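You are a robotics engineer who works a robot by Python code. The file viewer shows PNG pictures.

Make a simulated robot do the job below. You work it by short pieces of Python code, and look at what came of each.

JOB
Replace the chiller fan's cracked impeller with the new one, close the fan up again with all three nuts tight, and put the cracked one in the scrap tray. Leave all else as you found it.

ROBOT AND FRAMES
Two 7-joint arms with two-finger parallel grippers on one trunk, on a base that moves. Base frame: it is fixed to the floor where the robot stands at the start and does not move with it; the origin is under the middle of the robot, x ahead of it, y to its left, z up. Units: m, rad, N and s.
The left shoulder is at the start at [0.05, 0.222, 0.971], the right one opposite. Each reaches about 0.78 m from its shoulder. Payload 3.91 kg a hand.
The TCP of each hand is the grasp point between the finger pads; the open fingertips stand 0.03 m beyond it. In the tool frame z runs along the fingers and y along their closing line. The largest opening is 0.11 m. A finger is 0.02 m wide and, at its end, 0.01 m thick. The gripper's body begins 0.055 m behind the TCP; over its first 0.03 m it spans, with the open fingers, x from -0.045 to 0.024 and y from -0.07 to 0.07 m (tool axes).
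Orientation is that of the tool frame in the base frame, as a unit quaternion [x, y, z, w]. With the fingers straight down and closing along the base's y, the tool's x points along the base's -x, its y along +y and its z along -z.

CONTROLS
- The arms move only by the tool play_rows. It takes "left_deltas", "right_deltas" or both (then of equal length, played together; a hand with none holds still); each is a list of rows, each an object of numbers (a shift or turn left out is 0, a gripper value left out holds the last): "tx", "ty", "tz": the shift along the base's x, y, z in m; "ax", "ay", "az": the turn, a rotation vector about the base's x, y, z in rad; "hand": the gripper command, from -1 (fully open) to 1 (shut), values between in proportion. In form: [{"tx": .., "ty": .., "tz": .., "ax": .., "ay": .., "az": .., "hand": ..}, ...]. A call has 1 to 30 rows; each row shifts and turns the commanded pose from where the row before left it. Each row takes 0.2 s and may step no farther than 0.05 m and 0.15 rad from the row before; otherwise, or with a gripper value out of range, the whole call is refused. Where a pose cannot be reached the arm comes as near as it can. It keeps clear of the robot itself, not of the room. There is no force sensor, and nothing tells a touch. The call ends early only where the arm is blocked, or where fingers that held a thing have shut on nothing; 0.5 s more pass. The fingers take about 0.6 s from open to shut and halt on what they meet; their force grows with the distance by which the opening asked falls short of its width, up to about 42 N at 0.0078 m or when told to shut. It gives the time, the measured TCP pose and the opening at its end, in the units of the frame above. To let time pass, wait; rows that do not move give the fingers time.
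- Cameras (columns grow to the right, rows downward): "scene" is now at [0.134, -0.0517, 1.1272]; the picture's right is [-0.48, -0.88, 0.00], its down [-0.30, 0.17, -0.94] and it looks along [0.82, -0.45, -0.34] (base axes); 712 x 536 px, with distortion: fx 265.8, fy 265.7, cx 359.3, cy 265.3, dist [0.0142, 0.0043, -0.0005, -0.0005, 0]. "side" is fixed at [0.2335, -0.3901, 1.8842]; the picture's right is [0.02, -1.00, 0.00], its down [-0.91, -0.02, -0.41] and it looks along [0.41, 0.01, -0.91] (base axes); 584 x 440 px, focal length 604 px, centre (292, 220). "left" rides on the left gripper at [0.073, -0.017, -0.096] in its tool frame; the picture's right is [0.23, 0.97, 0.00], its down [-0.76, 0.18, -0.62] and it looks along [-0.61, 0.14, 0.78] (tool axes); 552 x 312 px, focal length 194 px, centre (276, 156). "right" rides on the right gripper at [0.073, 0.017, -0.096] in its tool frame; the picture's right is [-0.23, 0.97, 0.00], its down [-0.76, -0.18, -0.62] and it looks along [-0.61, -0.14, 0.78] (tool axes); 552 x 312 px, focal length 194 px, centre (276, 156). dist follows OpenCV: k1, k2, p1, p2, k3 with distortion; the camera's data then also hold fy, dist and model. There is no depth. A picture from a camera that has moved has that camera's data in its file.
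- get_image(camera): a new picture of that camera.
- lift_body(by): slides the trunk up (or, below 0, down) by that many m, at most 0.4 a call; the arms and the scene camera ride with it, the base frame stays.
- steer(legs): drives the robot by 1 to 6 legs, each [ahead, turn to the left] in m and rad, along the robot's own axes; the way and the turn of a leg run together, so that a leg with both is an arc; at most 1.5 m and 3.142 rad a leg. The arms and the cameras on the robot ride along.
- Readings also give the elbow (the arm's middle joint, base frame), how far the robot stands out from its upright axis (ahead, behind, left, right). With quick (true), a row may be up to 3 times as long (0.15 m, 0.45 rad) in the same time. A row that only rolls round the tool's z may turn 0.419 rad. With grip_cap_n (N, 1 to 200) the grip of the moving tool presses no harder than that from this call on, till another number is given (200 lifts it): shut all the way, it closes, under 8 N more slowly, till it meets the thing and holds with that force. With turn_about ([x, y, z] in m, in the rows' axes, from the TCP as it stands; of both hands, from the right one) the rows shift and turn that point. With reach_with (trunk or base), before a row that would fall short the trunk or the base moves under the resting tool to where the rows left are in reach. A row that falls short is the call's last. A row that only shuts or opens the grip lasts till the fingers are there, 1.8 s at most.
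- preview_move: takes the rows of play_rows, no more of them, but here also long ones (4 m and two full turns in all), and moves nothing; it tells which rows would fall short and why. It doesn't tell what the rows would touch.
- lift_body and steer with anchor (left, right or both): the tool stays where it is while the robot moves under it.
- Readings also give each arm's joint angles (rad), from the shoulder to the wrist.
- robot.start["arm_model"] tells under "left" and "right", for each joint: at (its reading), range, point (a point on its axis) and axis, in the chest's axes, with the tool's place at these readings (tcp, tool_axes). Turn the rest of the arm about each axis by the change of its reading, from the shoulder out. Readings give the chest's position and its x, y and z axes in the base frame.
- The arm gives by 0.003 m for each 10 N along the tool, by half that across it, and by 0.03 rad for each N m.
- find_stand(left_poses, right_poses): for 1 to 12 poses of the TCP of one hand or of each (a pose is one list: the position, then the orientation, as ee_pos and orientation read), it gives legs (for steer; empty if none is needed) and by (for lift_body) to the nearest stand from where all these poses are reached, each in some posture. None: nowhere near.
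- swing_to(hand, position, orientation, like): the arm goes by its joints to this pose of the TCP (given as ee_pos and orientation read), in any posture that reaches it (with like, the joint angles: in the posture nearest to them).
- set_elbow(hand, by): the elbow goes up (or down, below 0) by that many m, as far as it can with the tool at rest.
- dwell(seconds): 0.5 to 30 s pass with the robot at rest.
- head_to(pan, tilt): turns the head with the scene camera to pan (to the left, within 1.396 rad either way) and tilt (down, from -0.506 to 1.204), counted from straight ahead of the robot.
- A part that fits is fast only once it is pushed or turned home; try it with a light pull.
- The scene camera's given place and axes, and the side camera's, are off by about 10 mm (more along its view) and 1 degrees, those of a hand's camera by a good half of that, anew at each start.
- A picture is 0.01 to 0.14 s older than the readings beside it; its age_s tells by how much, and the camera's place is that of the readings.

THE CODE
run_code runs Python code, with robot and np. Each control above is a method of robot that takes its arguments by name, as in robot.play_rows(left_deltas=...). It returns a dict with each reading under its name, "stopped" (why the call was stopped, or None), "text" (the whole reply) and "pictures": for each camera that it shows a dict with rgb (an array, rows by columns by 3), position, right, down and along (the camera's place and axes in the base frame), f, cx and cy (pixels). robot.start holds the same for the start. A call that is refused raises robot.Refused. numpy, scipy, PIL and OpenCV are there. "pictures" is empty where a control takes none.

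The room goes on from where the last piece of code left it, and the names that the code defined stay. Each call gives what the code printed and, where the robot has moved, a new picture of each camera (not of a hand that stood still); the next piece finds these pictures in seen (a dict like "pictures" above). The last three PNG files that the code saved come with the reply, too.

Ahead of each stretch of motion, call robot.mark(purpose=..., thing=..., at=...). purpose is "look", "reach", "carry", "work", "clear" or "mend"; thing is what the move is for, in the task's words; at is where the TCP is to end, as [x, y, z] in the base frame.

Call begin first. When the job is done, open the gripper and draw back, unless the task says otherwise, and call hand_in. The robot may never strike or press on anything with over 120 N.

Request:
begin()

```text
The code runs in /workdir/runs/start0.
time: 0.0
left_ee_pos: [0.4034, -0.0204, 1.0836]
left_orientation: [-0.001, 1.0, 0.0, 0.0]
left_width: 0.11
left_joint angles: [2.168, 0.033, -1.377, 1.072, 2.039, -2.011, 1.206]
left_elbow: [0.2944, 0.2147, 1.1425]
right_ee_pos: [0.3038, -0.3534, 1.0865]
right_orientation: [0.0, 1.0, 0.0, 0.0]
right_width: 0.1101
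right_joint angles: [-0.017, 2.159, 0.639, 1.7, -0.838, 1.991, -2.646]
right_elbow: [0.0694, -0.4661, 1.1446]
trunk travel left (down, up): [-0.213, 0.269]
robot x, y, heading: [0.0006, 0.004, -0.001]
stands out: [0.448, 0.293, 0.293, 0.536]
chest position: [0.0001, 0.0002, 0.9719]
chest axes: [[1.0, 0.0, 0.0], [0.0, 1.0, 0.0], [0.0, 0.0, 1.0]]
head pan, tilt: [-0.503, 0.351]
at 0 s; pictures: scene, right, left, side
```

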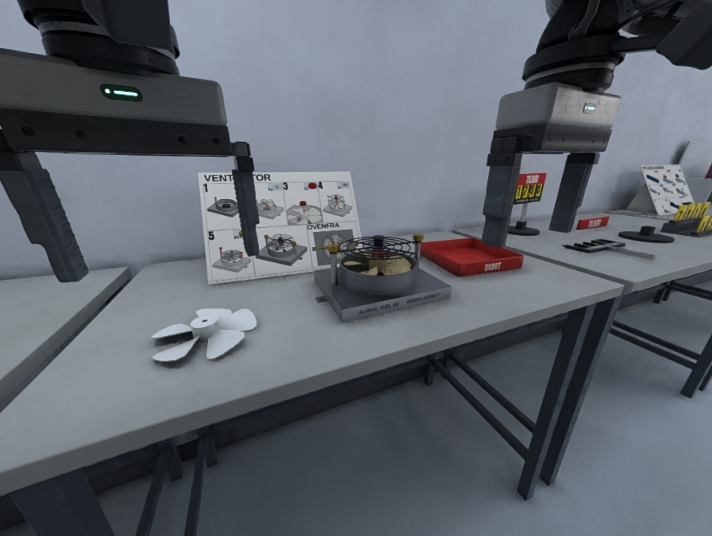

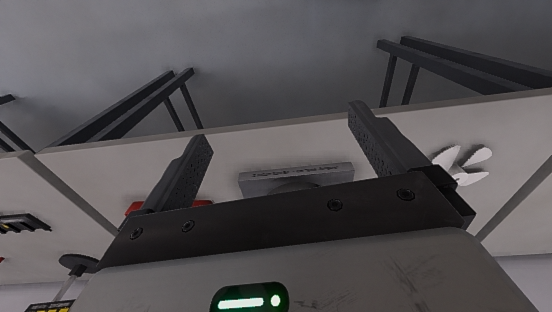

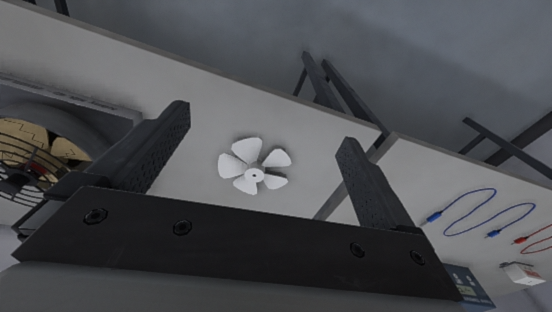

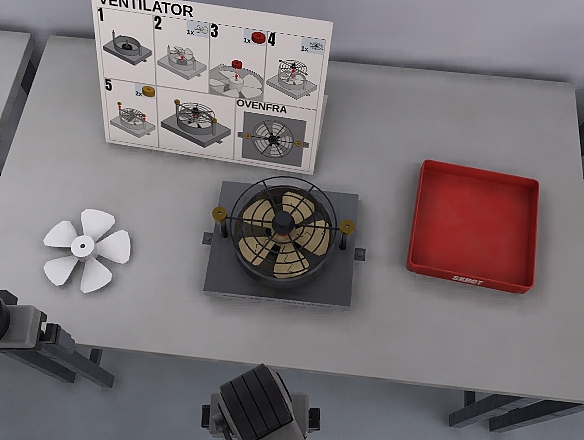

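```python
from PIL import Image
import cv2
S=robot.start
print(S.keys())
for k,v in S['pictures'].items():
    print(k,{a:(b if a!='rgb' else b.shape) for a,b in v.items()})
print(S['arm_model'])
def crop(p,box,sc,name):
    im=Image.fromarray(p['rgb'] if isinstance(p,dict) else p).crop(box)
    im=im.resize((int(im.width*sc),int(im.height*sc)),Image.LANCZOS); im.save(name)
crop(S['pictures']['side'],(85,0,345,180),5,'a.png')
crop(S['pictures']['side'],(190,160,380,320),6,'b.png')
crop(S['pictures']['scene'],(300,215,470,330),7,'c.png')
```

```text
dict_keys(['stopped', 'text', 'time', 'left_ee_pos', 'left_orientation', 'left_width', 'left_joint angles', 'left_elbow', 'right_ee_pos', 'right_orientation', 'right_width', 'right_joint angles', 'right_elbow', 'trunk travel left (down, up)', 'robot x, y, heading', 'stands out', 'chest position', 'chest axes', 'head pan, tilt', 'pictures', 'arm_model'])
scene {'position': array([ 0.134 , -0.0517,  1.1272]), 'right': array([-0.4817, -0.8763,  0.    ]), 'down': array([-0.3009,  0.1654, -0.9392]), 'along': array([ 0.823 , -0.4524, -0.3434]), 'f': 265.8, 'cx': 359.3, 'cy': 265.3, 'fy': 265.7, 'dist': array([ 0.0142,  0.0043, -0.0005, -0.0005,  0.    ]), 'model': 'radial', 'age_s': 0.018, 'rgb': (536, 712, 3)}
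right {'position': array([ 0.2307, -0.3377,  1.1821]), 'right': array([2.273e-01, 9.739e-01, 1.000e-04]), 'down': array([ 0.7615, -0.1778,  0.6233]), 'along': array([ 0.607 , -0.1415, -0.782 ]), 'f': 194.1, 'cx': 276.0, 'cy': 156.0, 'age_s': 0.042, 'rgb': (312, 552, 3)}
left {'position': array([ 0.33  , -0.0378,  1.1786]), 'right': array([-2.301e-01,  9.732e-01, -8.000e-04]), 'down': array([0.7611, 0.1806, 0.623 ]), 'along': array([ 0.6064,  0.1428, -0.7823]), 'f': 194.1, 'cx': 276.0, 'cy': 156.0, 'age_s': 0.032, 'rgb': (312, 552, 3)}
side {'position': array([ 0.2335, -0.3901,  1.8842]), 'right': array([ 0.0174, -0.9998,  0.    ]), 'down': array([-0.9119, -0.0159, -0.4101]), 'along': array([ 0.41  ,  0.0071, -0.9121]), 'f': 604.4, 'cx': 292.0, 'cy': 220.0, 'age_s': 0.062, 'rgb': (440, 584, 3)}
{'left': {'at': [2.16752, 0.03368, -1.37654, 1.07181, 2.03854, -2.0101, 1.2055], 'range': [[-1.15192, 2.96706], [-0.40143, 2.56563], [-2.56563, 2.56563], [0.03491, 2.51327], [-2.86234, 2.86234], [-2.00713, 2.00713], [-3.00197, 3.00197]], 'point': [[0.05, 0.1578, 0.0], [0.05, 0.2222, 0.0], [0.1238, 0.2253, 0.0501], [0.2944, 0.2127, 0.1707], [0.3396, 0.1448, 0.2181], [0.4031, -0.0207, 0.3014], [0.4031, -0.0207, 0.2464]], 'axis': [[0.0, -1.0, 0.0], [-0.562, 0.0, 0.8271], [-0.8267, -0.0338, -0.5617], [0.5568, -0.1929, -0.8079], [-0.3244, 0.8449, -0.4253], [-0.9336, -0.3584, 0.0002], [0.0002, 0.0001, 1.0]], 'slides': [False, False, False, False, False, False, False], 'tcp': [0.4031, -0.0207, 0.1114], 'tool_axes': [[-1.0, -0.0012, 0.0002], [-0.0012, 1.0, -0.0001], [-0.0002, -0.0001, -1.0]]}, 'right': {'at': [-0.01693, 2.15845, 0.63914, 1.6996, -0.83758, 1.99107, -2.64574], 'range': [[-1.15192, 2.96706], [-0.40143, 2.56563], [-2.56563, 2.56563], [0.03491, 2.51327], [-2.86234, 2.86234], [-2.00713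, 2.00713], [-3.00197, 3.00197]], 'point': [[0.05, -0.1578, 0.0], [0.05, -0.2222, 0.0], [0.0508, -0.2965, 0.0495], [0.069, -0.4633, 0.1746], [0.1453, -0.4389, 0.2244], [0.3025, -0.3537, 0.3042], [0.3025, -0.3538, 0.2492]], 'axis': [[0.0, -1.0, 0.0], [-0.9999, 0.0, 0.017], [0.0094, -0.8323, 0.5543], [-0.5851, 0.4449, 0.678], [0.803, 0.4348, 0.4076], [-0.4759, 0.8795, -0.0007], [-0.0001, -0.0009, -1.0]], 'slides': [False, False, False, False, False, False, False], 'tcp': [0.3025, -0.3539, 0.1142], 'tool_axes': [[-1.0, -0.0001, 0.0001], [-0.0001, 1.0, -0.0009], [-0.0001, -0.0009, -1.0]]}}
at 0 s; pictures: a.png, b.png, c.png
```

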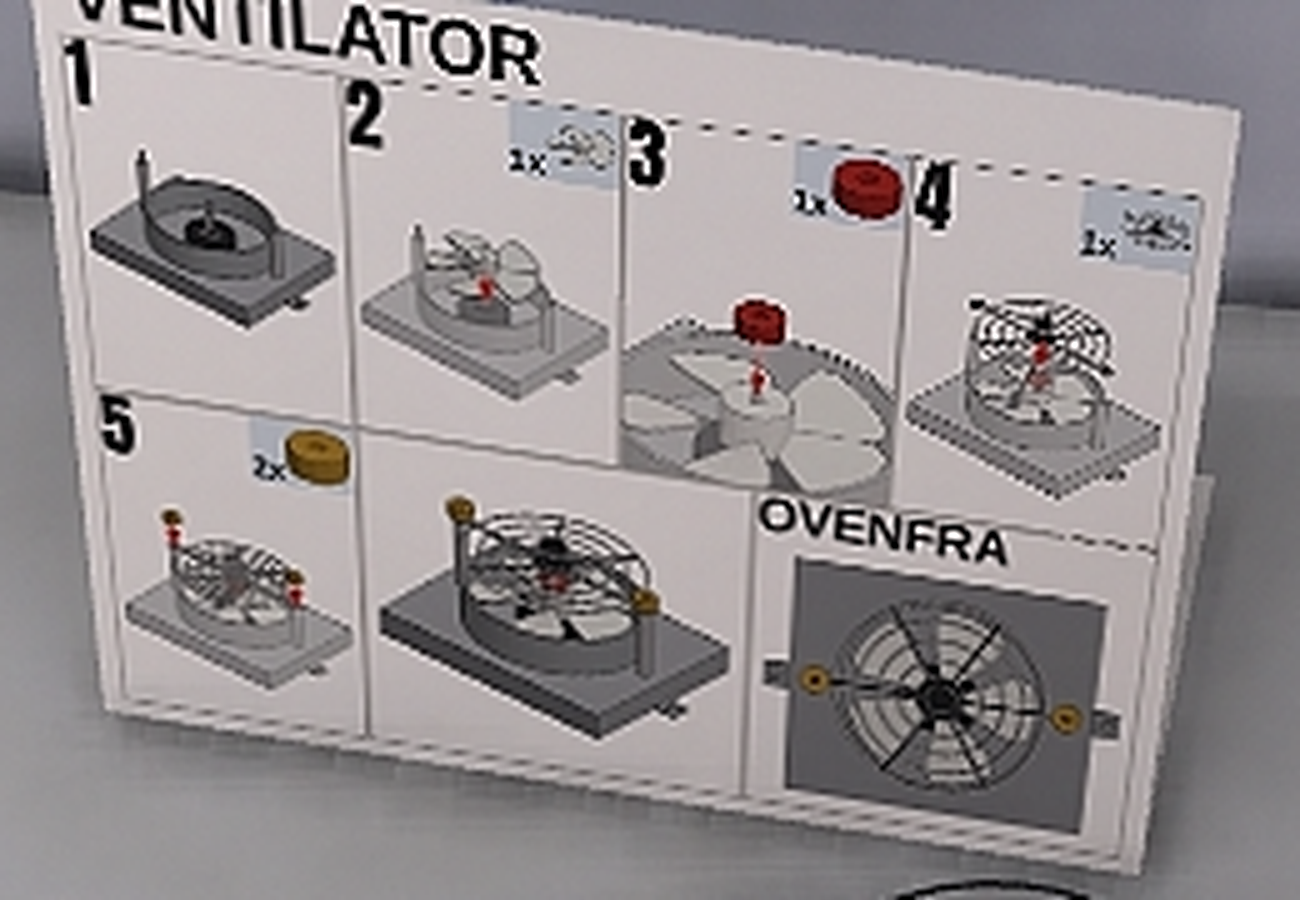

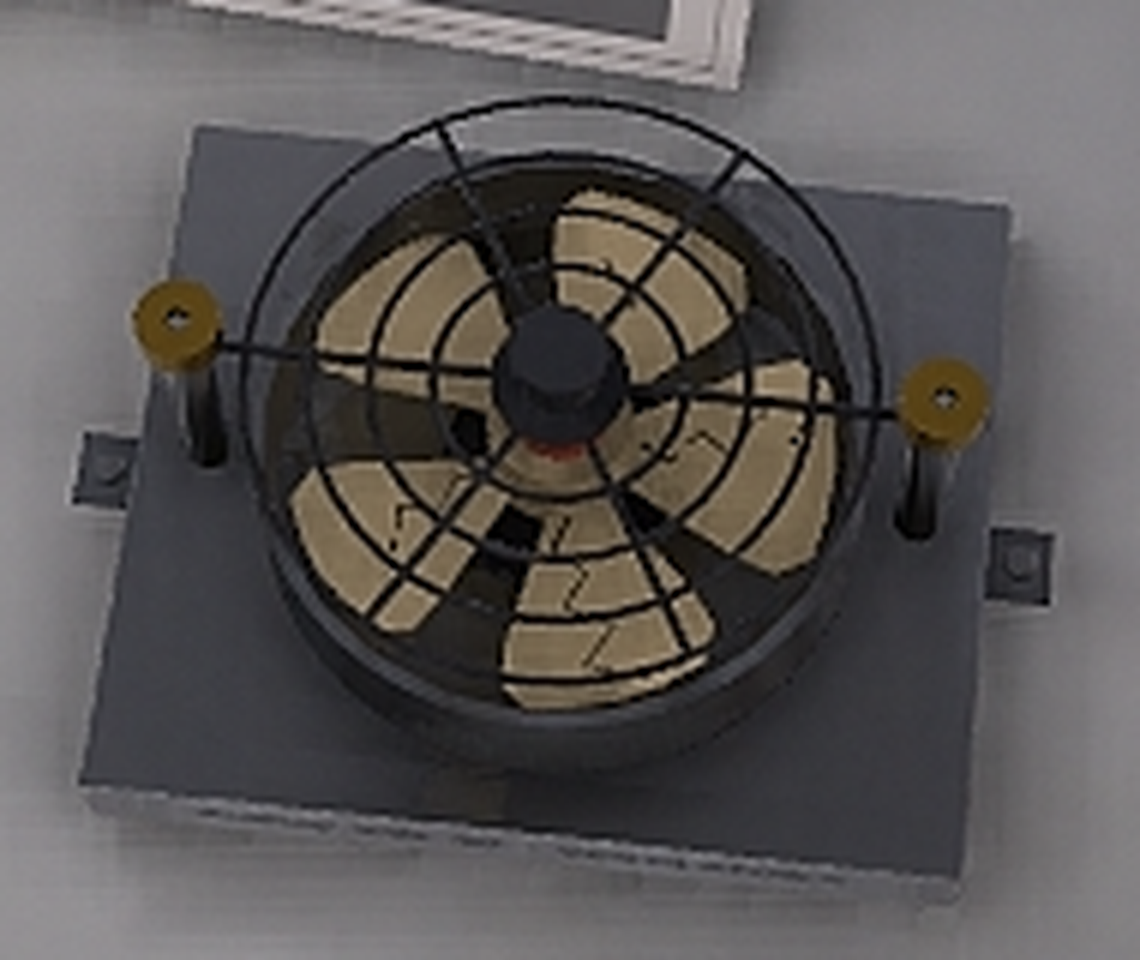

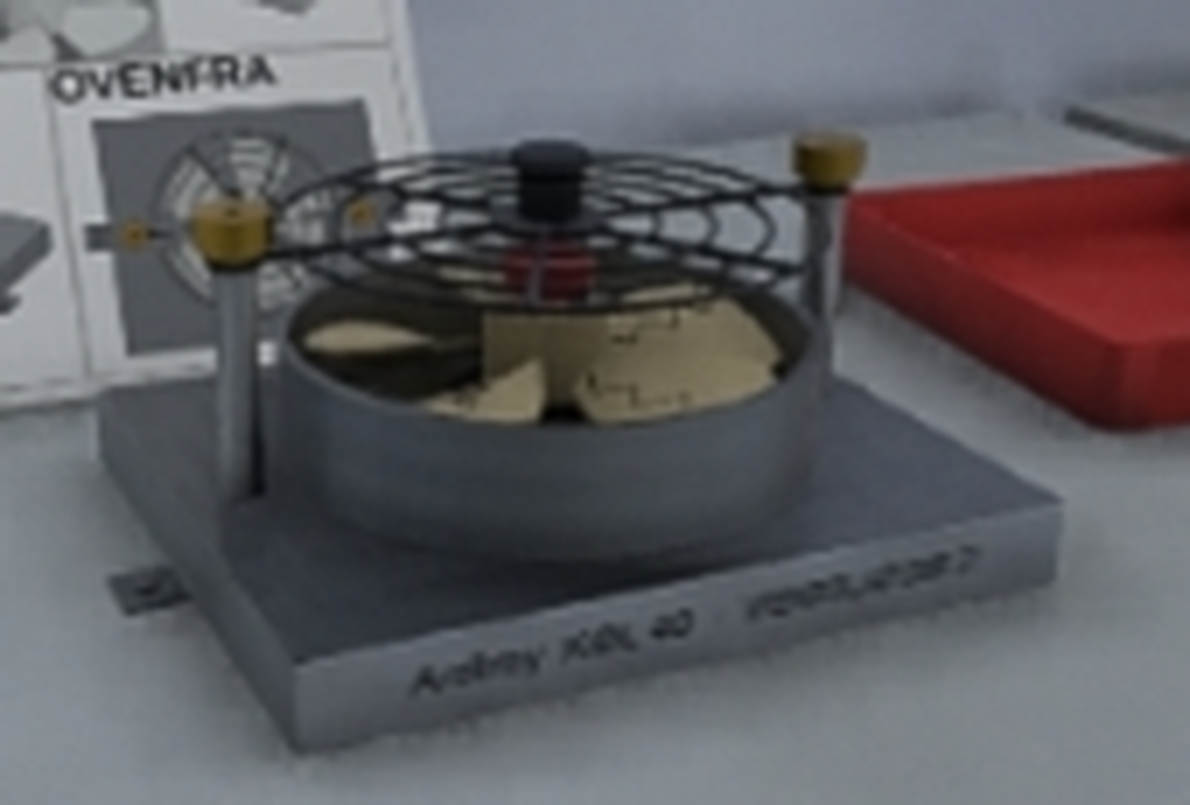

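```python
def getpic(cam,n=4):
    ps=[robot.get_image(camera=cam)['pictures'][cam] for _ in range(n)]
    p=dict(ps[-1]); p['rgb']=np.mean([q['rgb'].astype(float) for q in ps],0).round().astype(np.uint8)
    return p
def ray(p,u,v):
    if 'dist' in p and p.get('dist') is not None:
        K=np.array([[p['f'],0,p['cx']],[0,p.get('fy',p['f']),p['cy']],[0,0,1]])
        x,y=cv2.undistortPoints(np.array([[[u,v]]],float),K,np.array(p['dist']))[0,0]
    else:
        x,y=(u-p['cx'])/p['f'],(v-p['cy'])/p['f']
    d=np.array(p['along'])+x*np.array(p['right'])+y*np.array(p['down'])
    return np.array(p['position'],float),d/np.linalg.norm(d)
def proj(p,X):
    d=np.array(X)-p['position']; z=d@p['along']; x=d@p['right']/z; y=d@p['down']/z
    if 'dist' in p and p.get('dist') is not None:
        k1,k2,p1,p2,k3=p['dist']; r2=x*x+y*y; s=1+k1*r2+k2*r2*r2
        x,y=x*s+2*p1*x*y+p2*(r2+2*x*x), y*s+p1*(r2+2*y*y)+2*p2*x*y
    return np.array([p['cx']+p['f']*x,p['cy']+p.get('fy',p['f'])*y]).T
def tri(obs):
    A=np.zeros((3,3));b=np.zeros(3)
    rs=[ray(*o) for o in obs]
    for o,d in rs:
        M=np.eye(3)-np.outer(d,d);A+=M;b+=M@o
    X=np.linalg.solve(A,b)
    return X,[round(float(np.linalg.norm(np.cross(X-o,d))),4) for o,d in rs]
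def onz(p,u,v,z):
    o,d=ray(p,u,v); return o+d*(z-o[2])/d[2]
np.set_printoptions(precision=4,suppress=True)
P0={c:getpic(c,6) for c in ['scene','side','left','right']}
crop(P0['scene'],(130,280,280,380),8,'a.png')
crop(P0['side'],(30,195,145,305),9,'b.png')
crop(P0['left'],(200,120,310,210),10,'c.png')
```

```text
at 0 s; pictures: a.png, b.png, c.png
```

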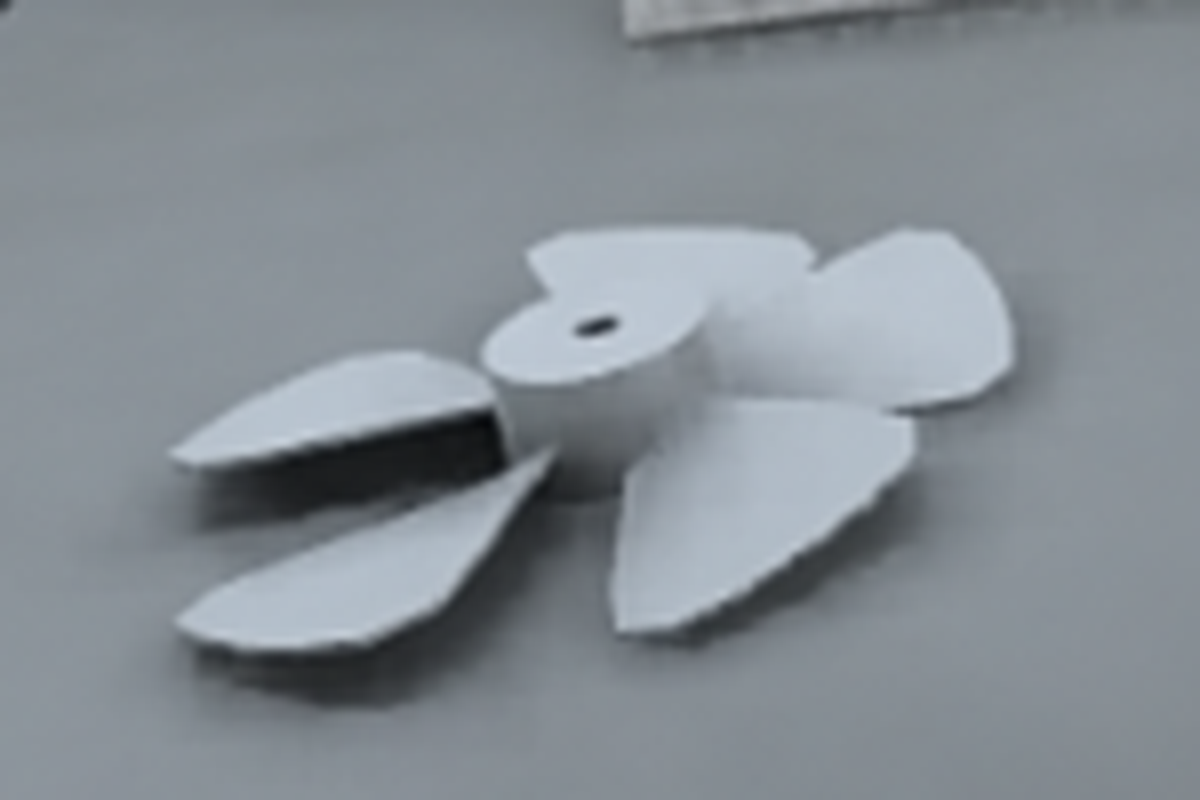

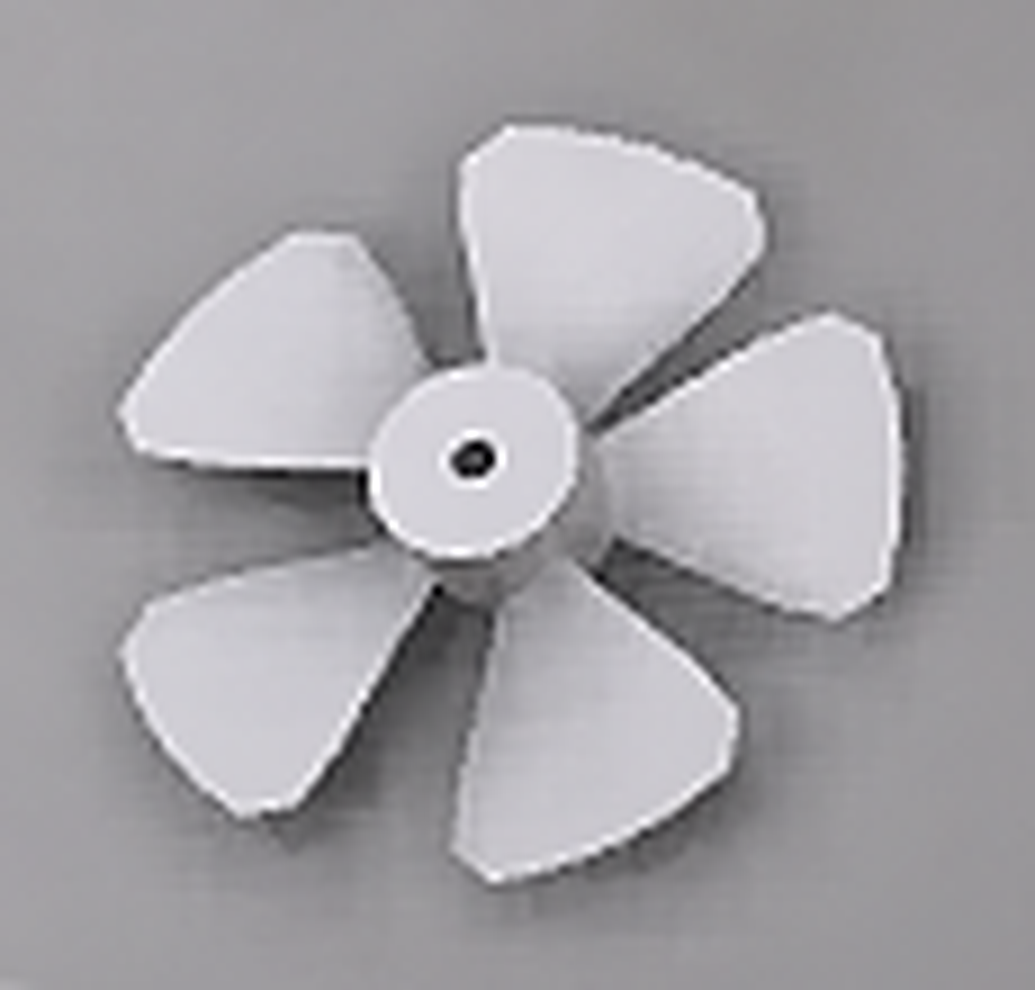

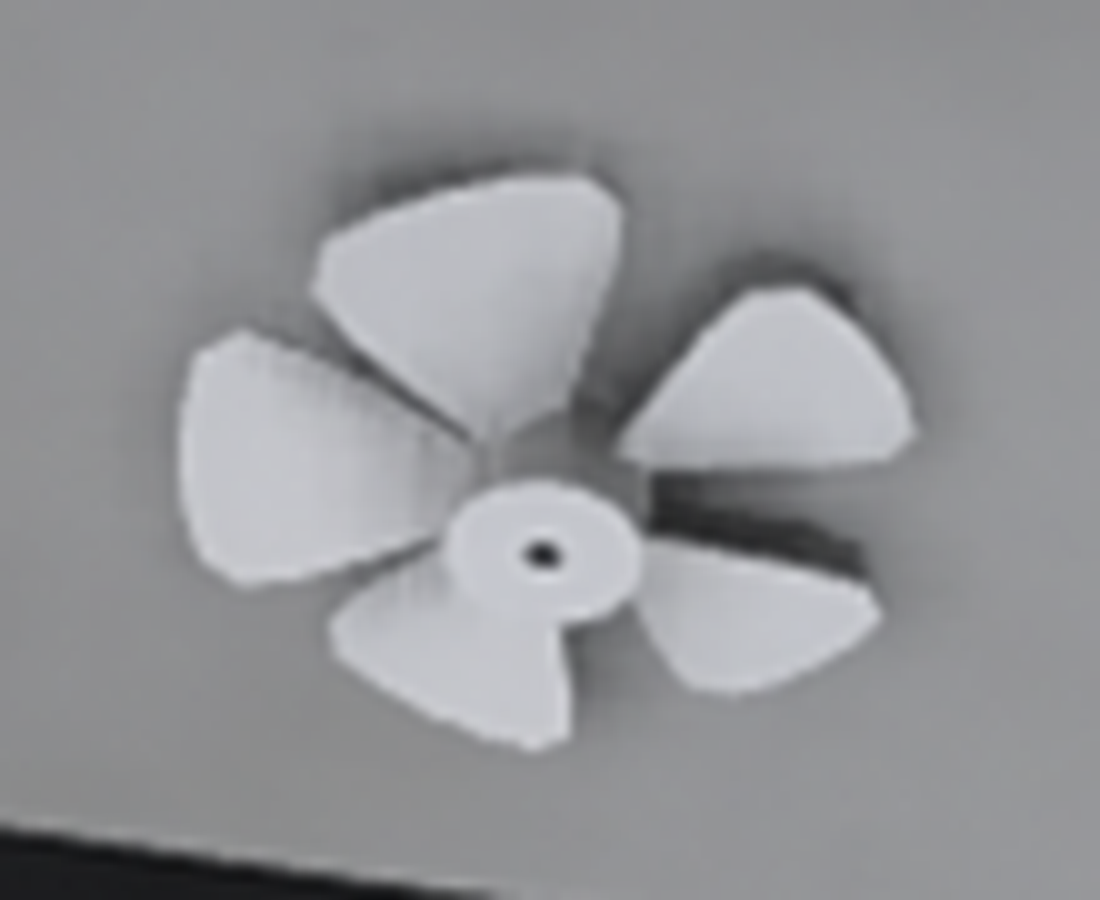

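```python
sc,sd,lf,rt=P0['scene'],P0['side'],P0['left'],P0['right']
def C(x0,y0,s,X,Y): return (x0+X/s,y0+Y/s)
pts={
'imp':[(sc,*C(130,280,8,597,326)),(sd,*C(30,195,9,473,459)),(lf,*C(200,120,10,542,553))],
'nutL':[(sc,*C(300,215,7,231,211)),(sd,*C(190,160,6,177,318))],
'nutR':[(sc,*C(300,215,7,829,140)),(sd,*C(190,160,6,946,398))],
'knob':[(sc,*C(300,215,7,551,150)),(sd,*C(190,160,6,560,348))],
'baseFL':[(sc,*C(300,215,7,295,662)),(sd,*C(190,160,6,80,781))],
'baseFR':[(sc,*C(300,215,7,1062,500)),(sd,*C(190,160,6,962,878))],
'baseBL':[(sc,*C(300,215,7,97,393)),(sd,*C(190,160,6,197,126))],
'baseFLb':[(sc,*C(300,215,7,298,752)),(sd,*C(190,160,6,88,808))],
'tabL':[(sc,*C(300,215,7,152,590)),(sd,*C(190,160,6,112,465))],
}
for k,o in pts.items(): print(k,*tri(o))
print(tri(pts['imp'][:2]),tri(pts['imp'][1:]),tri(pts['imp'][::2]))
crop(lf,(0,70,170,230),6,'a.png')
crop(rt,(110,130,500,230),3.5,'b.png')
crop(sc,(300,215,470,330),7,'c.png')
```

```text
imp [ 0.6291 -0.0109  0.8732] [0.0026, 0.0042, 0.0052]
nutL [ 0.6516 -0.2662  0.9716] [0.0046, 0.0046]
nutR [ 0.6265 -0.4794  0.9753] [0.0073, 0.0073]
knob [ 0.6384 -0.3734  0.9815] [0.006, 0.006]
baseFL [ 0.5473 -0.235   0.8739] [0.0058, 0.0058]
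baseFR [ 0.5174 -0.4898  0.8796] [0.0086, 0.0086]
baseBL [ 0.762  -0.2554  0.8755] [0.0054, 0.0054]
baseFLb [ 0.5471 -0.2343  0.8461] [0.0067, 0.0067]
tabL [ 0.6575 -0.2337  0.8465] [0.0068, 0.0068]
(array([ 0.6305, -0.0076,  0.8709]), [0.002, 0.002]) (array([ 0.6242, -0.0136,  0.8826]), [0.0038, 0.0038]) (array([ 0.635 , -0.0123,  0.8678]), [0.0033, 0.0033])
at 0 s; pictures: a.png, b.png, c.png
```

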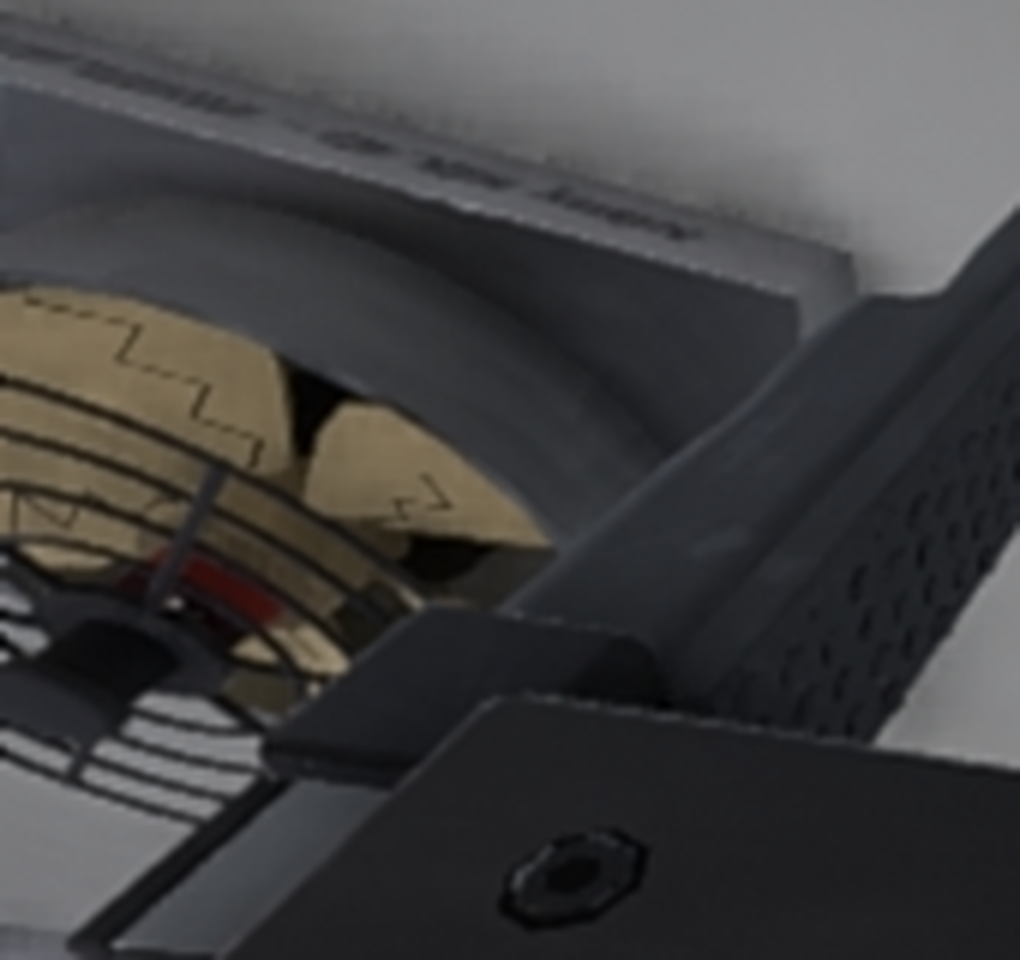

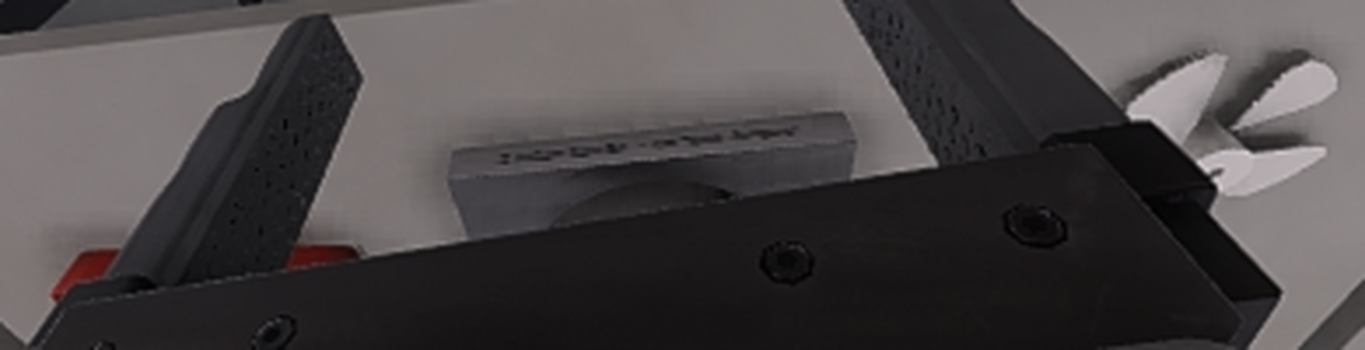

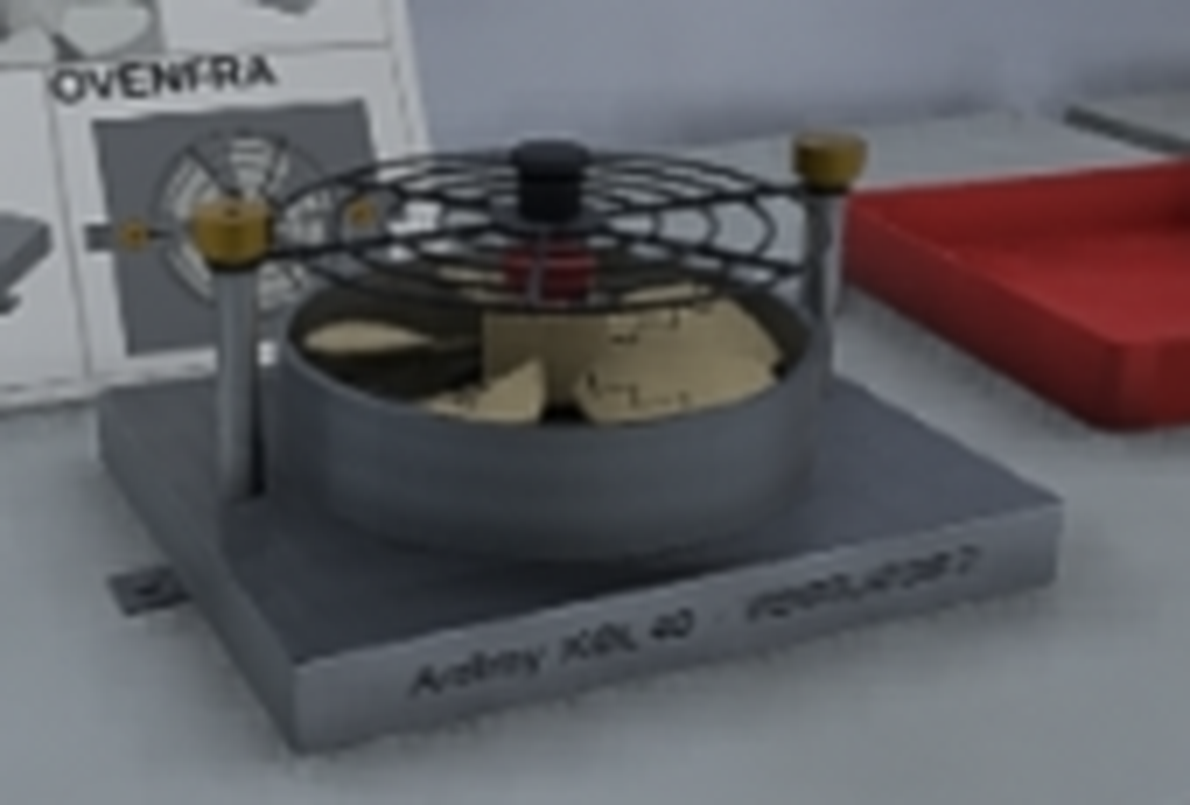

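```python
from scipy.spatial.transform import Rotation as Rot
from scipy.optimize import least_squares
from PIL import ImageDraw
def show(p,box,s,name,marks=(),gain=1.0,lines=()):
    a=p['rgb'].astype(float)
    if gain!=1: a=255*(a/255)**(1/gain)
    im=Image.fromarray(a.clip(0,255).astype(np.uint8)).crop(box)
    im=im.resize((int(im.width*s),int(im.height*s)),Image.BICUBIC)
    d=ImageDraw.Draw(im)
    for m in marks:
        x,y=(m[0]-box[0])*s,(m[1]-box[1])*s
        d.line([x-6,y,x+6,y],fill=(0,255,0));d.line([x,y-6,x,y+6],fill=(0,255,0))
    for L in lines:
        d.line([((m[0]-box[0])*s,(m[1]-box[1])*s) for m in L],fill=(0,255,255))
    if name: im.save(name)
    return im
for h in ['left','right']:
    R=Rot.from_quat(S[h+'_orientation']);t=np.array(S[h+'_ee_pos'])
    L=[[proj(P0[h],t+R.apply(q)) for q in [(-.01,y,-.04),(-.01,y,.03),(.01,y,.03),(.01,y,-.04)]] for y in (-.055,.055)]
    show(P0[h],(80,70,450,250),4,h+'.png',lines=L,gain=1.7)
for n,uv in dict(edgeR=(584,399),edgeL=(100,348),trayFL=(407,265),trayFR=(532,290),trayBL=(423,158),trayBR=(541,179),signL=(107,141),signR=(313,175)).items():
    print(n,onz(sd,*uv,0.84 if 'tray' not in n else 0.875))
```

```text
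edgeR [ 0.3834 -0.8757  0.84  ]
edgeL [ 0.4544 -0.0542  0.84  ]
trayFL [ 0.6033 -0.5874  0.875 ]
trayFR [ 0.5609 -0.8021  0.875 ]
trayBL [ 0.822  -0.6313  0.875 ]
trayBR [ 0.7802 -0.8508  0.875 ]
signL [ 0.8707 -0.0067  0.84  ]
signR [ 0.8003 -0.4214  0.84  ]
at 0 s; pictures: left.png, right.png
```

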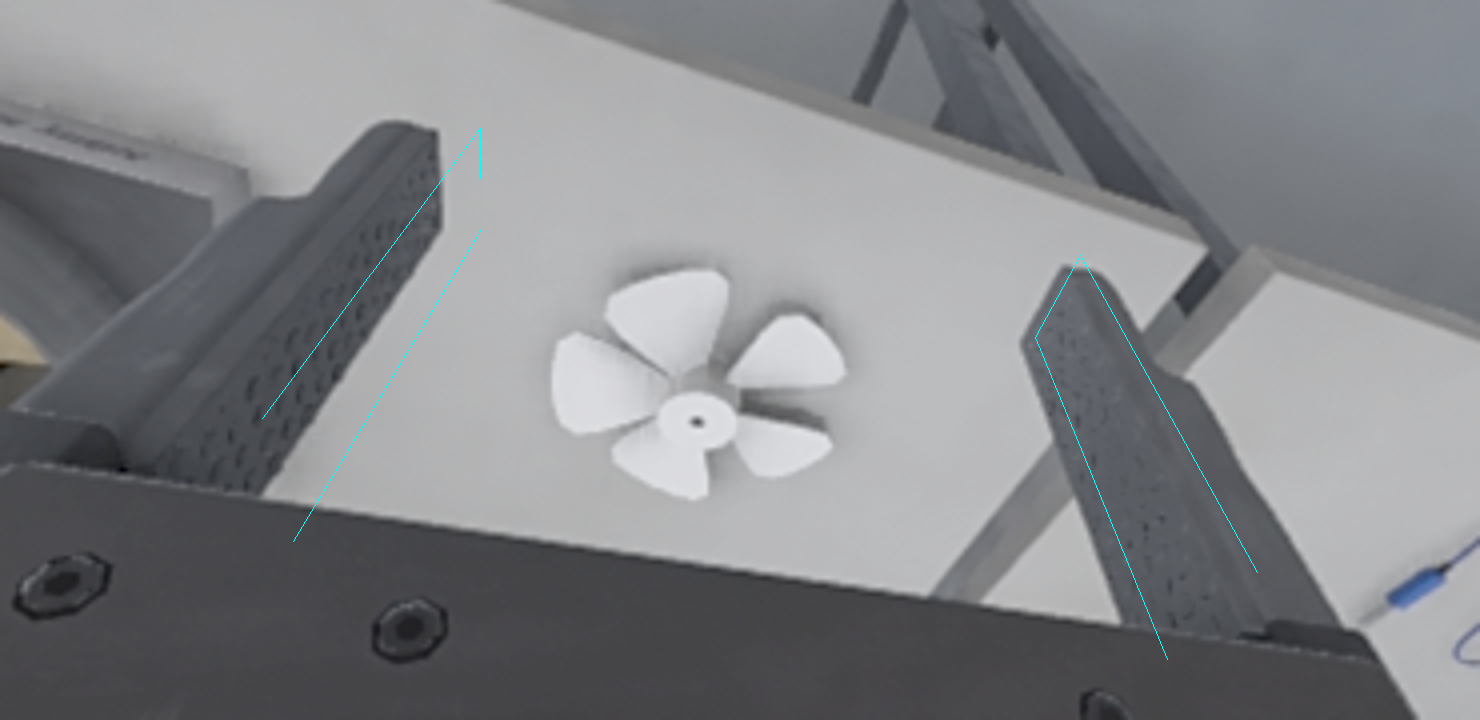

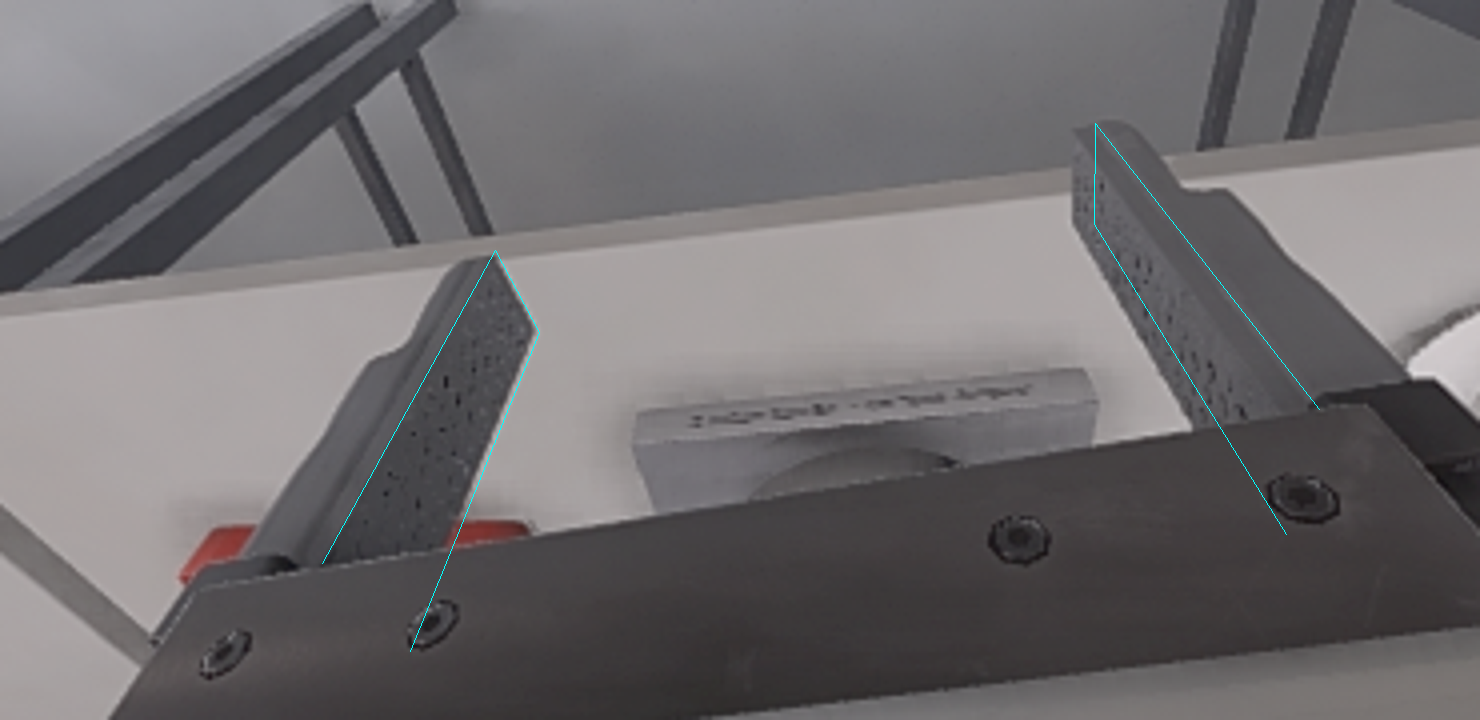

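```python
AM=S['arm_model']
def fk(h,q,allp=False):
    m=AM[h];R=np.eye(3);t=np.zeros(3);ps=[]
    for i in range(7):
        p=np.array(m['point'][i]);a=np.array(m['axis'][i]);a=a/np.linalg.norm(a)
        ps.append(R@p+t)
        Ri=Rot.from_rotvec(a*(q[i]-m['at'][i])).as_matrix()
        t=t+R@(p-Ri@p);R=R@Ri
    P=R@np.array(m['tcp'])+t;RR=R@np.array(m['tool_axes']).T
    return (P,RR,np.array(ps)) if allp else (P,RR)
def ikdown(h,P,q0):
    rg=np.array(AM[h]['range'])
    def f(q):
        p,R=fk(h,q);return np.r_[(p-P)*100,(R[:,2]-[0,0,-1])*20,0.02*(q-q0)]
    r=least_squares(f,np.clip(q0,rg[:,0]+1e-3,rg[:,1]-1e-3),bounds=(rg[:,0],rg[:,1]))
    return r.x,np.linalg.norm(r.fun[:6])
T={'left':{'nutL':(0.652,-0.266,0.99),'nutLhi':(0.652,-0.266,1.06),'ctr':(0.638,-0.373,0.945),'ctrhi':(0.638,-0.373,1.06),'imp':(0.63,-0.011,0.885),'park':(0.56,-0.16,0.872)},
'right':{'nutR':(0.627,-0.479,0.99),'nutRhi':(0.627,-0.479,1.06),'ctr':(0.638,-0.373,0.945),'ctrhi':(0.638,-0.373,1.06),'tray':(0.69,-0.72,0.89),'park':(0.48,-0.56,0.872),'gpark':(0.49,-0.70,0.885)}}
for st in [(0.17,-0.33,-0.1,0.2),(0.2,-0.33,-0.1,0.2),(0.2,-0.33,-0.1,0.12)]:
    print(st)
    Rz=Rot.from_euler('z',st[2])
    for h in T:
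        for n,P in T[h].items():
            Pc=Rz.inv().apply(np.array(P)-[st[0],st[1],0.972+st[3]])
            q,e=ikdown(h,Pc,np.array(AM[h]['at']))
            print(' ',h,n,q.round(2),round(e,3),fk(h,q,1)[2][3].round(2))
dq=[0,1,0,0]
print(robot.find_stand(left_poses=[list(p)+dq for p in T['left'].values()],right_poses=[list(p)+dq for p in T['right'].values()])['text'])
```

```text
(0.17, -0.33, -0.1, 0.2)
  left nutL [ 1.67  0.52 -1.68  1.6   1.66 -1.51  1.21] 0.0 [0.32 0.35 0.02]
  left nutLhi [ 1.78  0.51 -1.61  1.56  1.75 -1.64  1.21] 0.0 [0.31 0.35 0.06]
  left ctr [ 1.6   0.2  -1.73  1.39  1.62 -1.42  1.21] 0.0 [0.35 0.26 0.  ]
  left ctrhi [ 1.78  0.2  -1.61  1.37  1.77 -1.62  1.21] 0.0 [0.34 0.26 0.06]
  left imp [ 1.55  1.18 -1.86  1.72  1.51 -1.26  1.21] 0.0 [ 0.18  0.49 -0.01]
  left park [ 1.49  0.93 -1.87  2.04  1.36 -1.27  1.21] 0.0 [ 0.24  0.45 -0.02]
  right nutR [-1.15  2.57  1.07  1.76 -1.27  1.15  3.  ] 3.329 [ 0.29 -0.37  0.1 ]
  right nutRhi [-1.15  2.57  1.27  1.69 -1.24  1.39 -2.11] 2.385 [ 0.29 -0.37  0.1 ]
  right ctr [-1.15  2.57  1.02  1.92 -1.36  0.83 -2.05] 11.328 [ 0.29 -0.37  0.1 ]
  right ctrhi [-1.15  2.57  1.31  1.83 -1.26  1.15  3.  ] 9.201 [ 0.29 -0.37  0.1 ]
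  right tray [-1.15  2.57  0.42  1.28 -0.82  0.83 -2.11] 2.793 [ 0.29 -0.38  0.09]
  right park [-1.15  2.44  0.63  2.19 -1.69  0.86 -2.65] 0.0 [ 0.27 -0.41  0.08]
  right gpark [-0.93  2.03  0.42  2.04 -1.57  0.96 -2.65] 0.0 [ 0.17 -0.49  0.07]
(0.2, -0.33, -0.1, 0.2)
  left nutL [ 1.67  0.56 -1.68  1.73  1.65 -1.51  1.21] 0.0 [0.31 0.36 0.02]
  left nutLhi [ 1.78  0.56 -1.59  1.7   1.76 -1.64  1.21] 0.0 [0.31 0.36 0.05]
  left ctr [ 1.6   0.23 -1.73  1.53  1.6  -1.42  1.21] 0.0 [0.34 0.27 0.01]
  left ctrhi [ 1.78  0.23 -1.59  1.5   1.77 -1.62  1.21] 0.0 [0.34 0.27 0.06]
  left imp [ 1.56  1.26 -1.88  1.85  1.48 -1.26  1.21] 0.0 [ 0.16  0.5  -0.01]
  left park [ 1.49  0.97 -1.9   2.16  1.31 -1.27  1.21] 0.0 [ 0.23  0.46 -0.02]
  right nutR [-1.15  2.57  1.08  1.83 -1.29  1.19 -2.12] 2.02 [ 0.29 -0.37  0.1 ]
  right nutRhi [-1.15  2.57  1.29  1.76 -1.24  1.43 -2.17] 1.055 [ 0.29 -0.37  0.1 ]
  right ctr [-1.15  2.57  1.03  1.98 -1.38  0.86 -2.06] 10.224 [ 0.29 -0.37  0.1 ]
  right ctrhi [-1.15  2.57  1.33  1.89 -1.26  1.19  3.  ] 8.095 [ 0.29 -0.37  0.1 ]
  right tray [-1.15  2.57  0.4   1.31 -0.82  0.85 -2.2 ] 0.846 [ 0.29 -0.38  0.09]
  right park [-1.15  2.39  0.61  2.3  -1.79  0.88 -2.65] 0.0 [ 0.26 -0.42  0.08]
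  right gpark [-0.84  1.91  0.35  2.15 -1.66  1.01 -2.65] 0.0 [ 0.14 -0.5   0.06]
(0.2, -0.33, -0.1, 0.12)
  left nutL [ 1.8   0.55 -1.58  1.69  1.78 -1.66  1.21] 0.0 [0.31 0.36 0.06]
  left nutLhi [ 1.91  0.52 -1.51  1.59  1.87 -1.79  1.21] 0.0 [0.3  0.35 0.09]
  left ctr [ 1.73  0.23 -1.63  1.53  1.72 -1.56  1.21] 0.0 [0.34 0.27 0.04]
  left ctrhi [ 1.91  0.2  -1.51  1.39  1.88 -1.75  1.21] 0.0 [0.33 0.26 0.1 ]
  left imp [ 1.71  1.3  -1.78  1.9   1.58 -1.48  1.21] 0.0 [0.15 0.5  0.01]
  left park [ 1.64  1.02 -1.77  2.23  1.52 -1.44  1.21] 0.0 [0.22 0.47 0.01]
  right nutR [-1.15  2.57  1.32  1.75 -1.23  1.47 -2.17] 1.01 [ 0.29 -0.37  0.1 ]
  right nutRhi [-1.15  2.57  1.53  1.67 -1.2   1.68 -2.15] 1.344 [ 0.29 -0.37  0.11]
  right ctr [-1.15  2.57  1.24  1.92 -1.29  1.09 -2.07] 8.447 [ 0.29 -0.37  0.1 ]
  right ctrhi [-1.15  2.57  1.54  1.81 -1.2   1.39  3.  ] 8.218 [ 0.29 -0.37  0.11]
  right tray [-1.07  2.46  0.62  1.3  -0.98  1.14 -2.65] 0.0 [ 0.27 -0.4   0.1 ]
  right park [-0.89  2.31  0.67  2.38 -1.5   1.02 -2.65] 0.0 [ 0.22 -0.43  0.12]
  right gpark [-0.5   1.82  0.33  2.21 -1.5   1.29 -2.65] 0.0 [ 0.11 -0.51  0.06]
legs: [[0.0, -0.785], [0.3182, 0.0], [0.0, 0.785]]
by: 0.2
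at 0 s; pictures: scene, side
```

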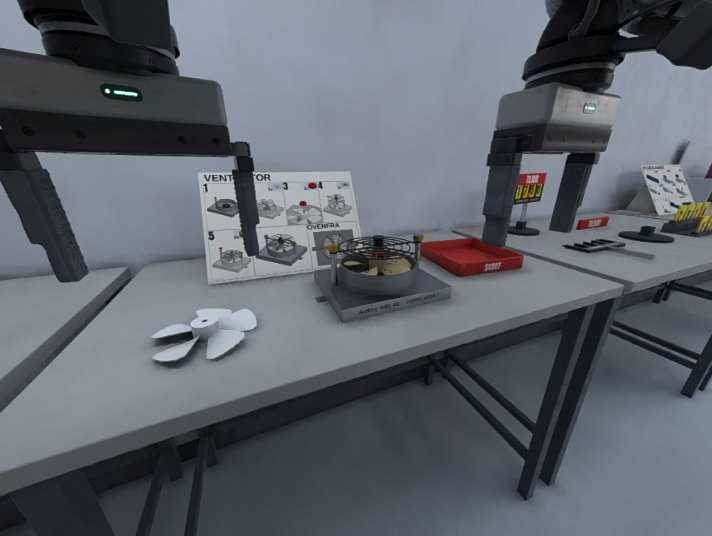

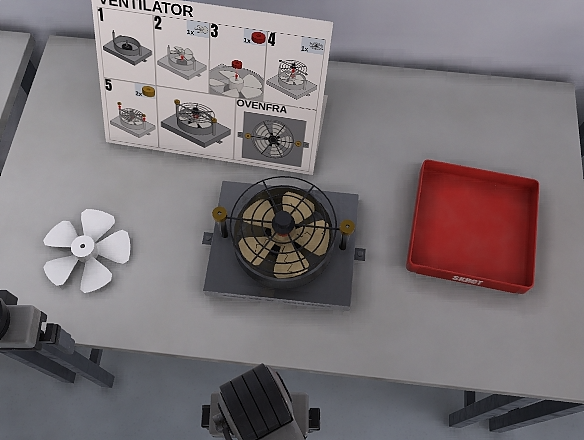

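```python
st=(0.19,-0.32,-0.1,0.18)
Rz=Rot.from_euler('z',st[2])
for n,P in T['right'].items():
    Pc=Rz.inv().apply(np.array(P)-[st[0],st[1],0.972+st[3]])
    q,e=ikdown('right',Pc,np.array([1.7,0.5,-1.5,1.6,-1.5,1.5,0]))
    print(n,q.round(2),round(e,3),fk('right',q,1)[2][3].round(2))
a=np.arctan2(st[1],st[0]);d=np.hypot(st[0],st[1])
endR=Rz.apply(S['right_ee_pos'])+[st[0],st[1],st[3]]
robot.mark(purpose='reach',thing='chiller fan',at=[float(x) for x in endR])
r=robot.lift_body(by=st[3]);print(r['stopped'])
r=robot.steer(legs=[[0,float(a)],[float(d),0],[0,float(st[2]-a)]]);print(r['stopped'])
robot.mark(purpose='look',thing='chiller fan',at=[float(x) for x in r['right_ee_pos']])
r=robot.head_to(pan=-0.03,tilt=0.8);print(r['text'])
```

```text
nutR [ 1.66  0.57 -1.59  1.7  -1.5   1.59  0.  ] 0.0 [ 0.31 -0.37  0.02]
nutRhi [ 1.77  0.55 -1.52  1.65 -1.39  1.71  0.  ] 0.0 [ 0.31 -0.36  0.05]
ctr [ 1.58  0.25 -1.64  1.5  -1.56  1.51 -0.  ] 0.0 [ 0.34 -0.28  0.  ]
ctrhi [ 1.77  0.23 -1.51  1.45 -1.39  1.69 -0.  ] 0.0 [ 0.34 -0.27  0.06]
tray [ 1.47  0.83 -1.65  1.18 -1.58  1.4  -0.  ] 0.0 [ 0.26 -0.43 -0.02]
park [ 1.44  1.06 -1.79  2.29 -1.85  1.37  0.  ] 0.0 [ 0.21 -0.47 -0.03]
gpark [ 1.46  1.43 -1.74  2.12 -1.73  1.35  0.  ] 0.0 [ 0.11 -0.51 -0.01]
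None
None
time: 11.6
left_ee_pos: [0.5888, -0.3727, 1.2624]
left_orientation: [0.045, 0.999, 0.0, 0.0]
left_width: 0.11
left_joint angles: [2.168, 0.033, -1.377, 1.07, 2.039, -2.011, 1.204]
left_elbow: [0.5, -0.1345, 1.3229]
right_ee_pos: [0.4584, -0.6967, 1.2659]
right_orientation: [0.046, 0.999, 0.0, 0.0]
right_width: 0.1101
right_joint angles: [-0.019, 2.161, 0.641, 1.696, -0.836, 1.991, -2.646]
right_elbow: [0.213, -0.784, 1.3265]
trunk travel left (down, up): [-0.393, 0.09]
robot x, y, heading: [0.1911, -0.3143, -0.094]
stands out: [0.448, 0.293, 0.293, 0.535]
chest position: [0.1879, -0.316, 1.1509]
chest axes: [[0.9957, -0.0926, 0.0], [0.0926, 0.9957, 0.0], [0.0, 0.0, 1.0]]
head pan, tilt: [-0.03, 0.799]
at 12 s; pictures: scene, right, left, side
```

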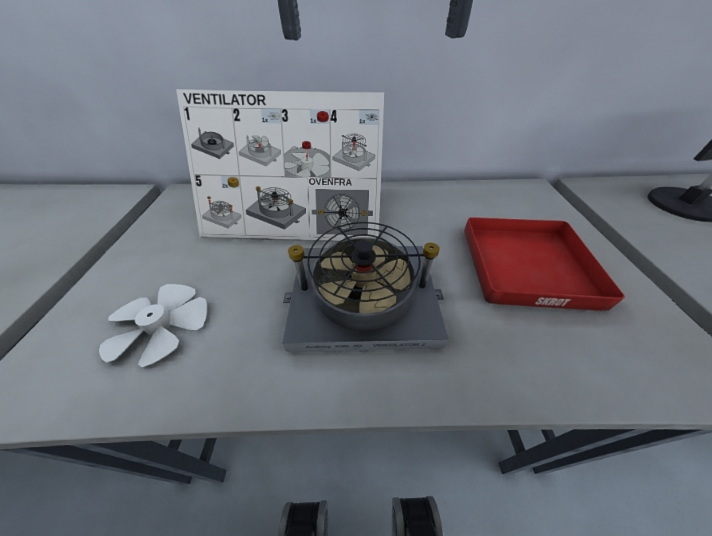

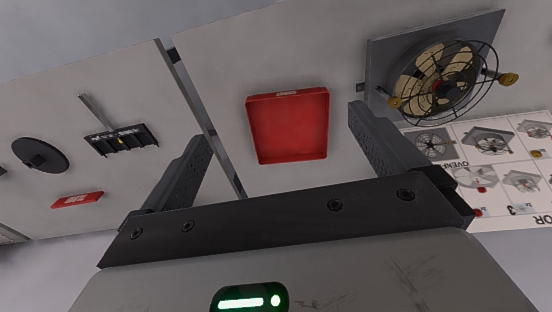

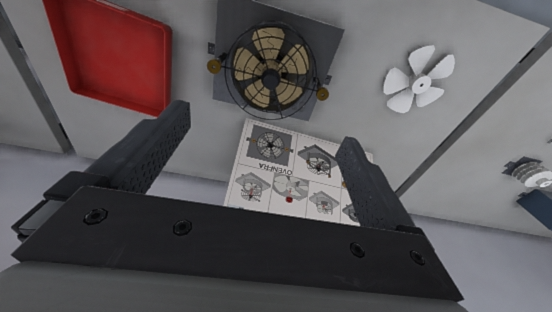

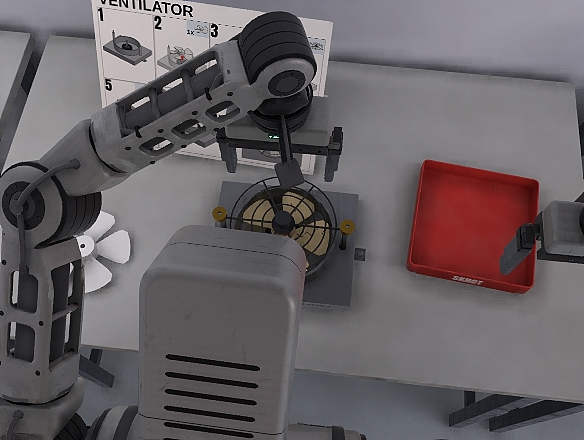

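```python
def snap(cams,n=5):
    out={}
    for c in cams:
        rs=[robot.get_image(camera=c) for _ in range(n)]
        p=dict(rs[-1]['pictures'][c]);p['rgb']=np.mean([q['pictures'][c]['rgb'].astype(float) for q in rs],0).round().astype(np.uint8)
        p['cam']=c;p['read']={k:v for k,v in rs[-1].items() if k not in('pictures','text')}
        out[c]=p
    return out
for c in P0: P0[c]['cam']=c
P1=snap(['scene','left','right','side']);R1=r
print(P1['left']['read'].keys(), P1['left']['position'],P1['scene']['position'])
show(P1['scene'],(275,215,455,360),7,'a.png',gain=1.4)
show(P1['left'],(195,0,355,130),8,'b.png',gain=1.5)
show(P1['right'],(350,0,530,130),7,'c.png',gain=1.5)
```

```text
dict_keys(['stopped', 'taken']) [ 0.5147 -0.3858  1.3595] [ 0.3193 -0.331   1.2615]
at 12 s; pictures: a.png, b.png, c.png
```

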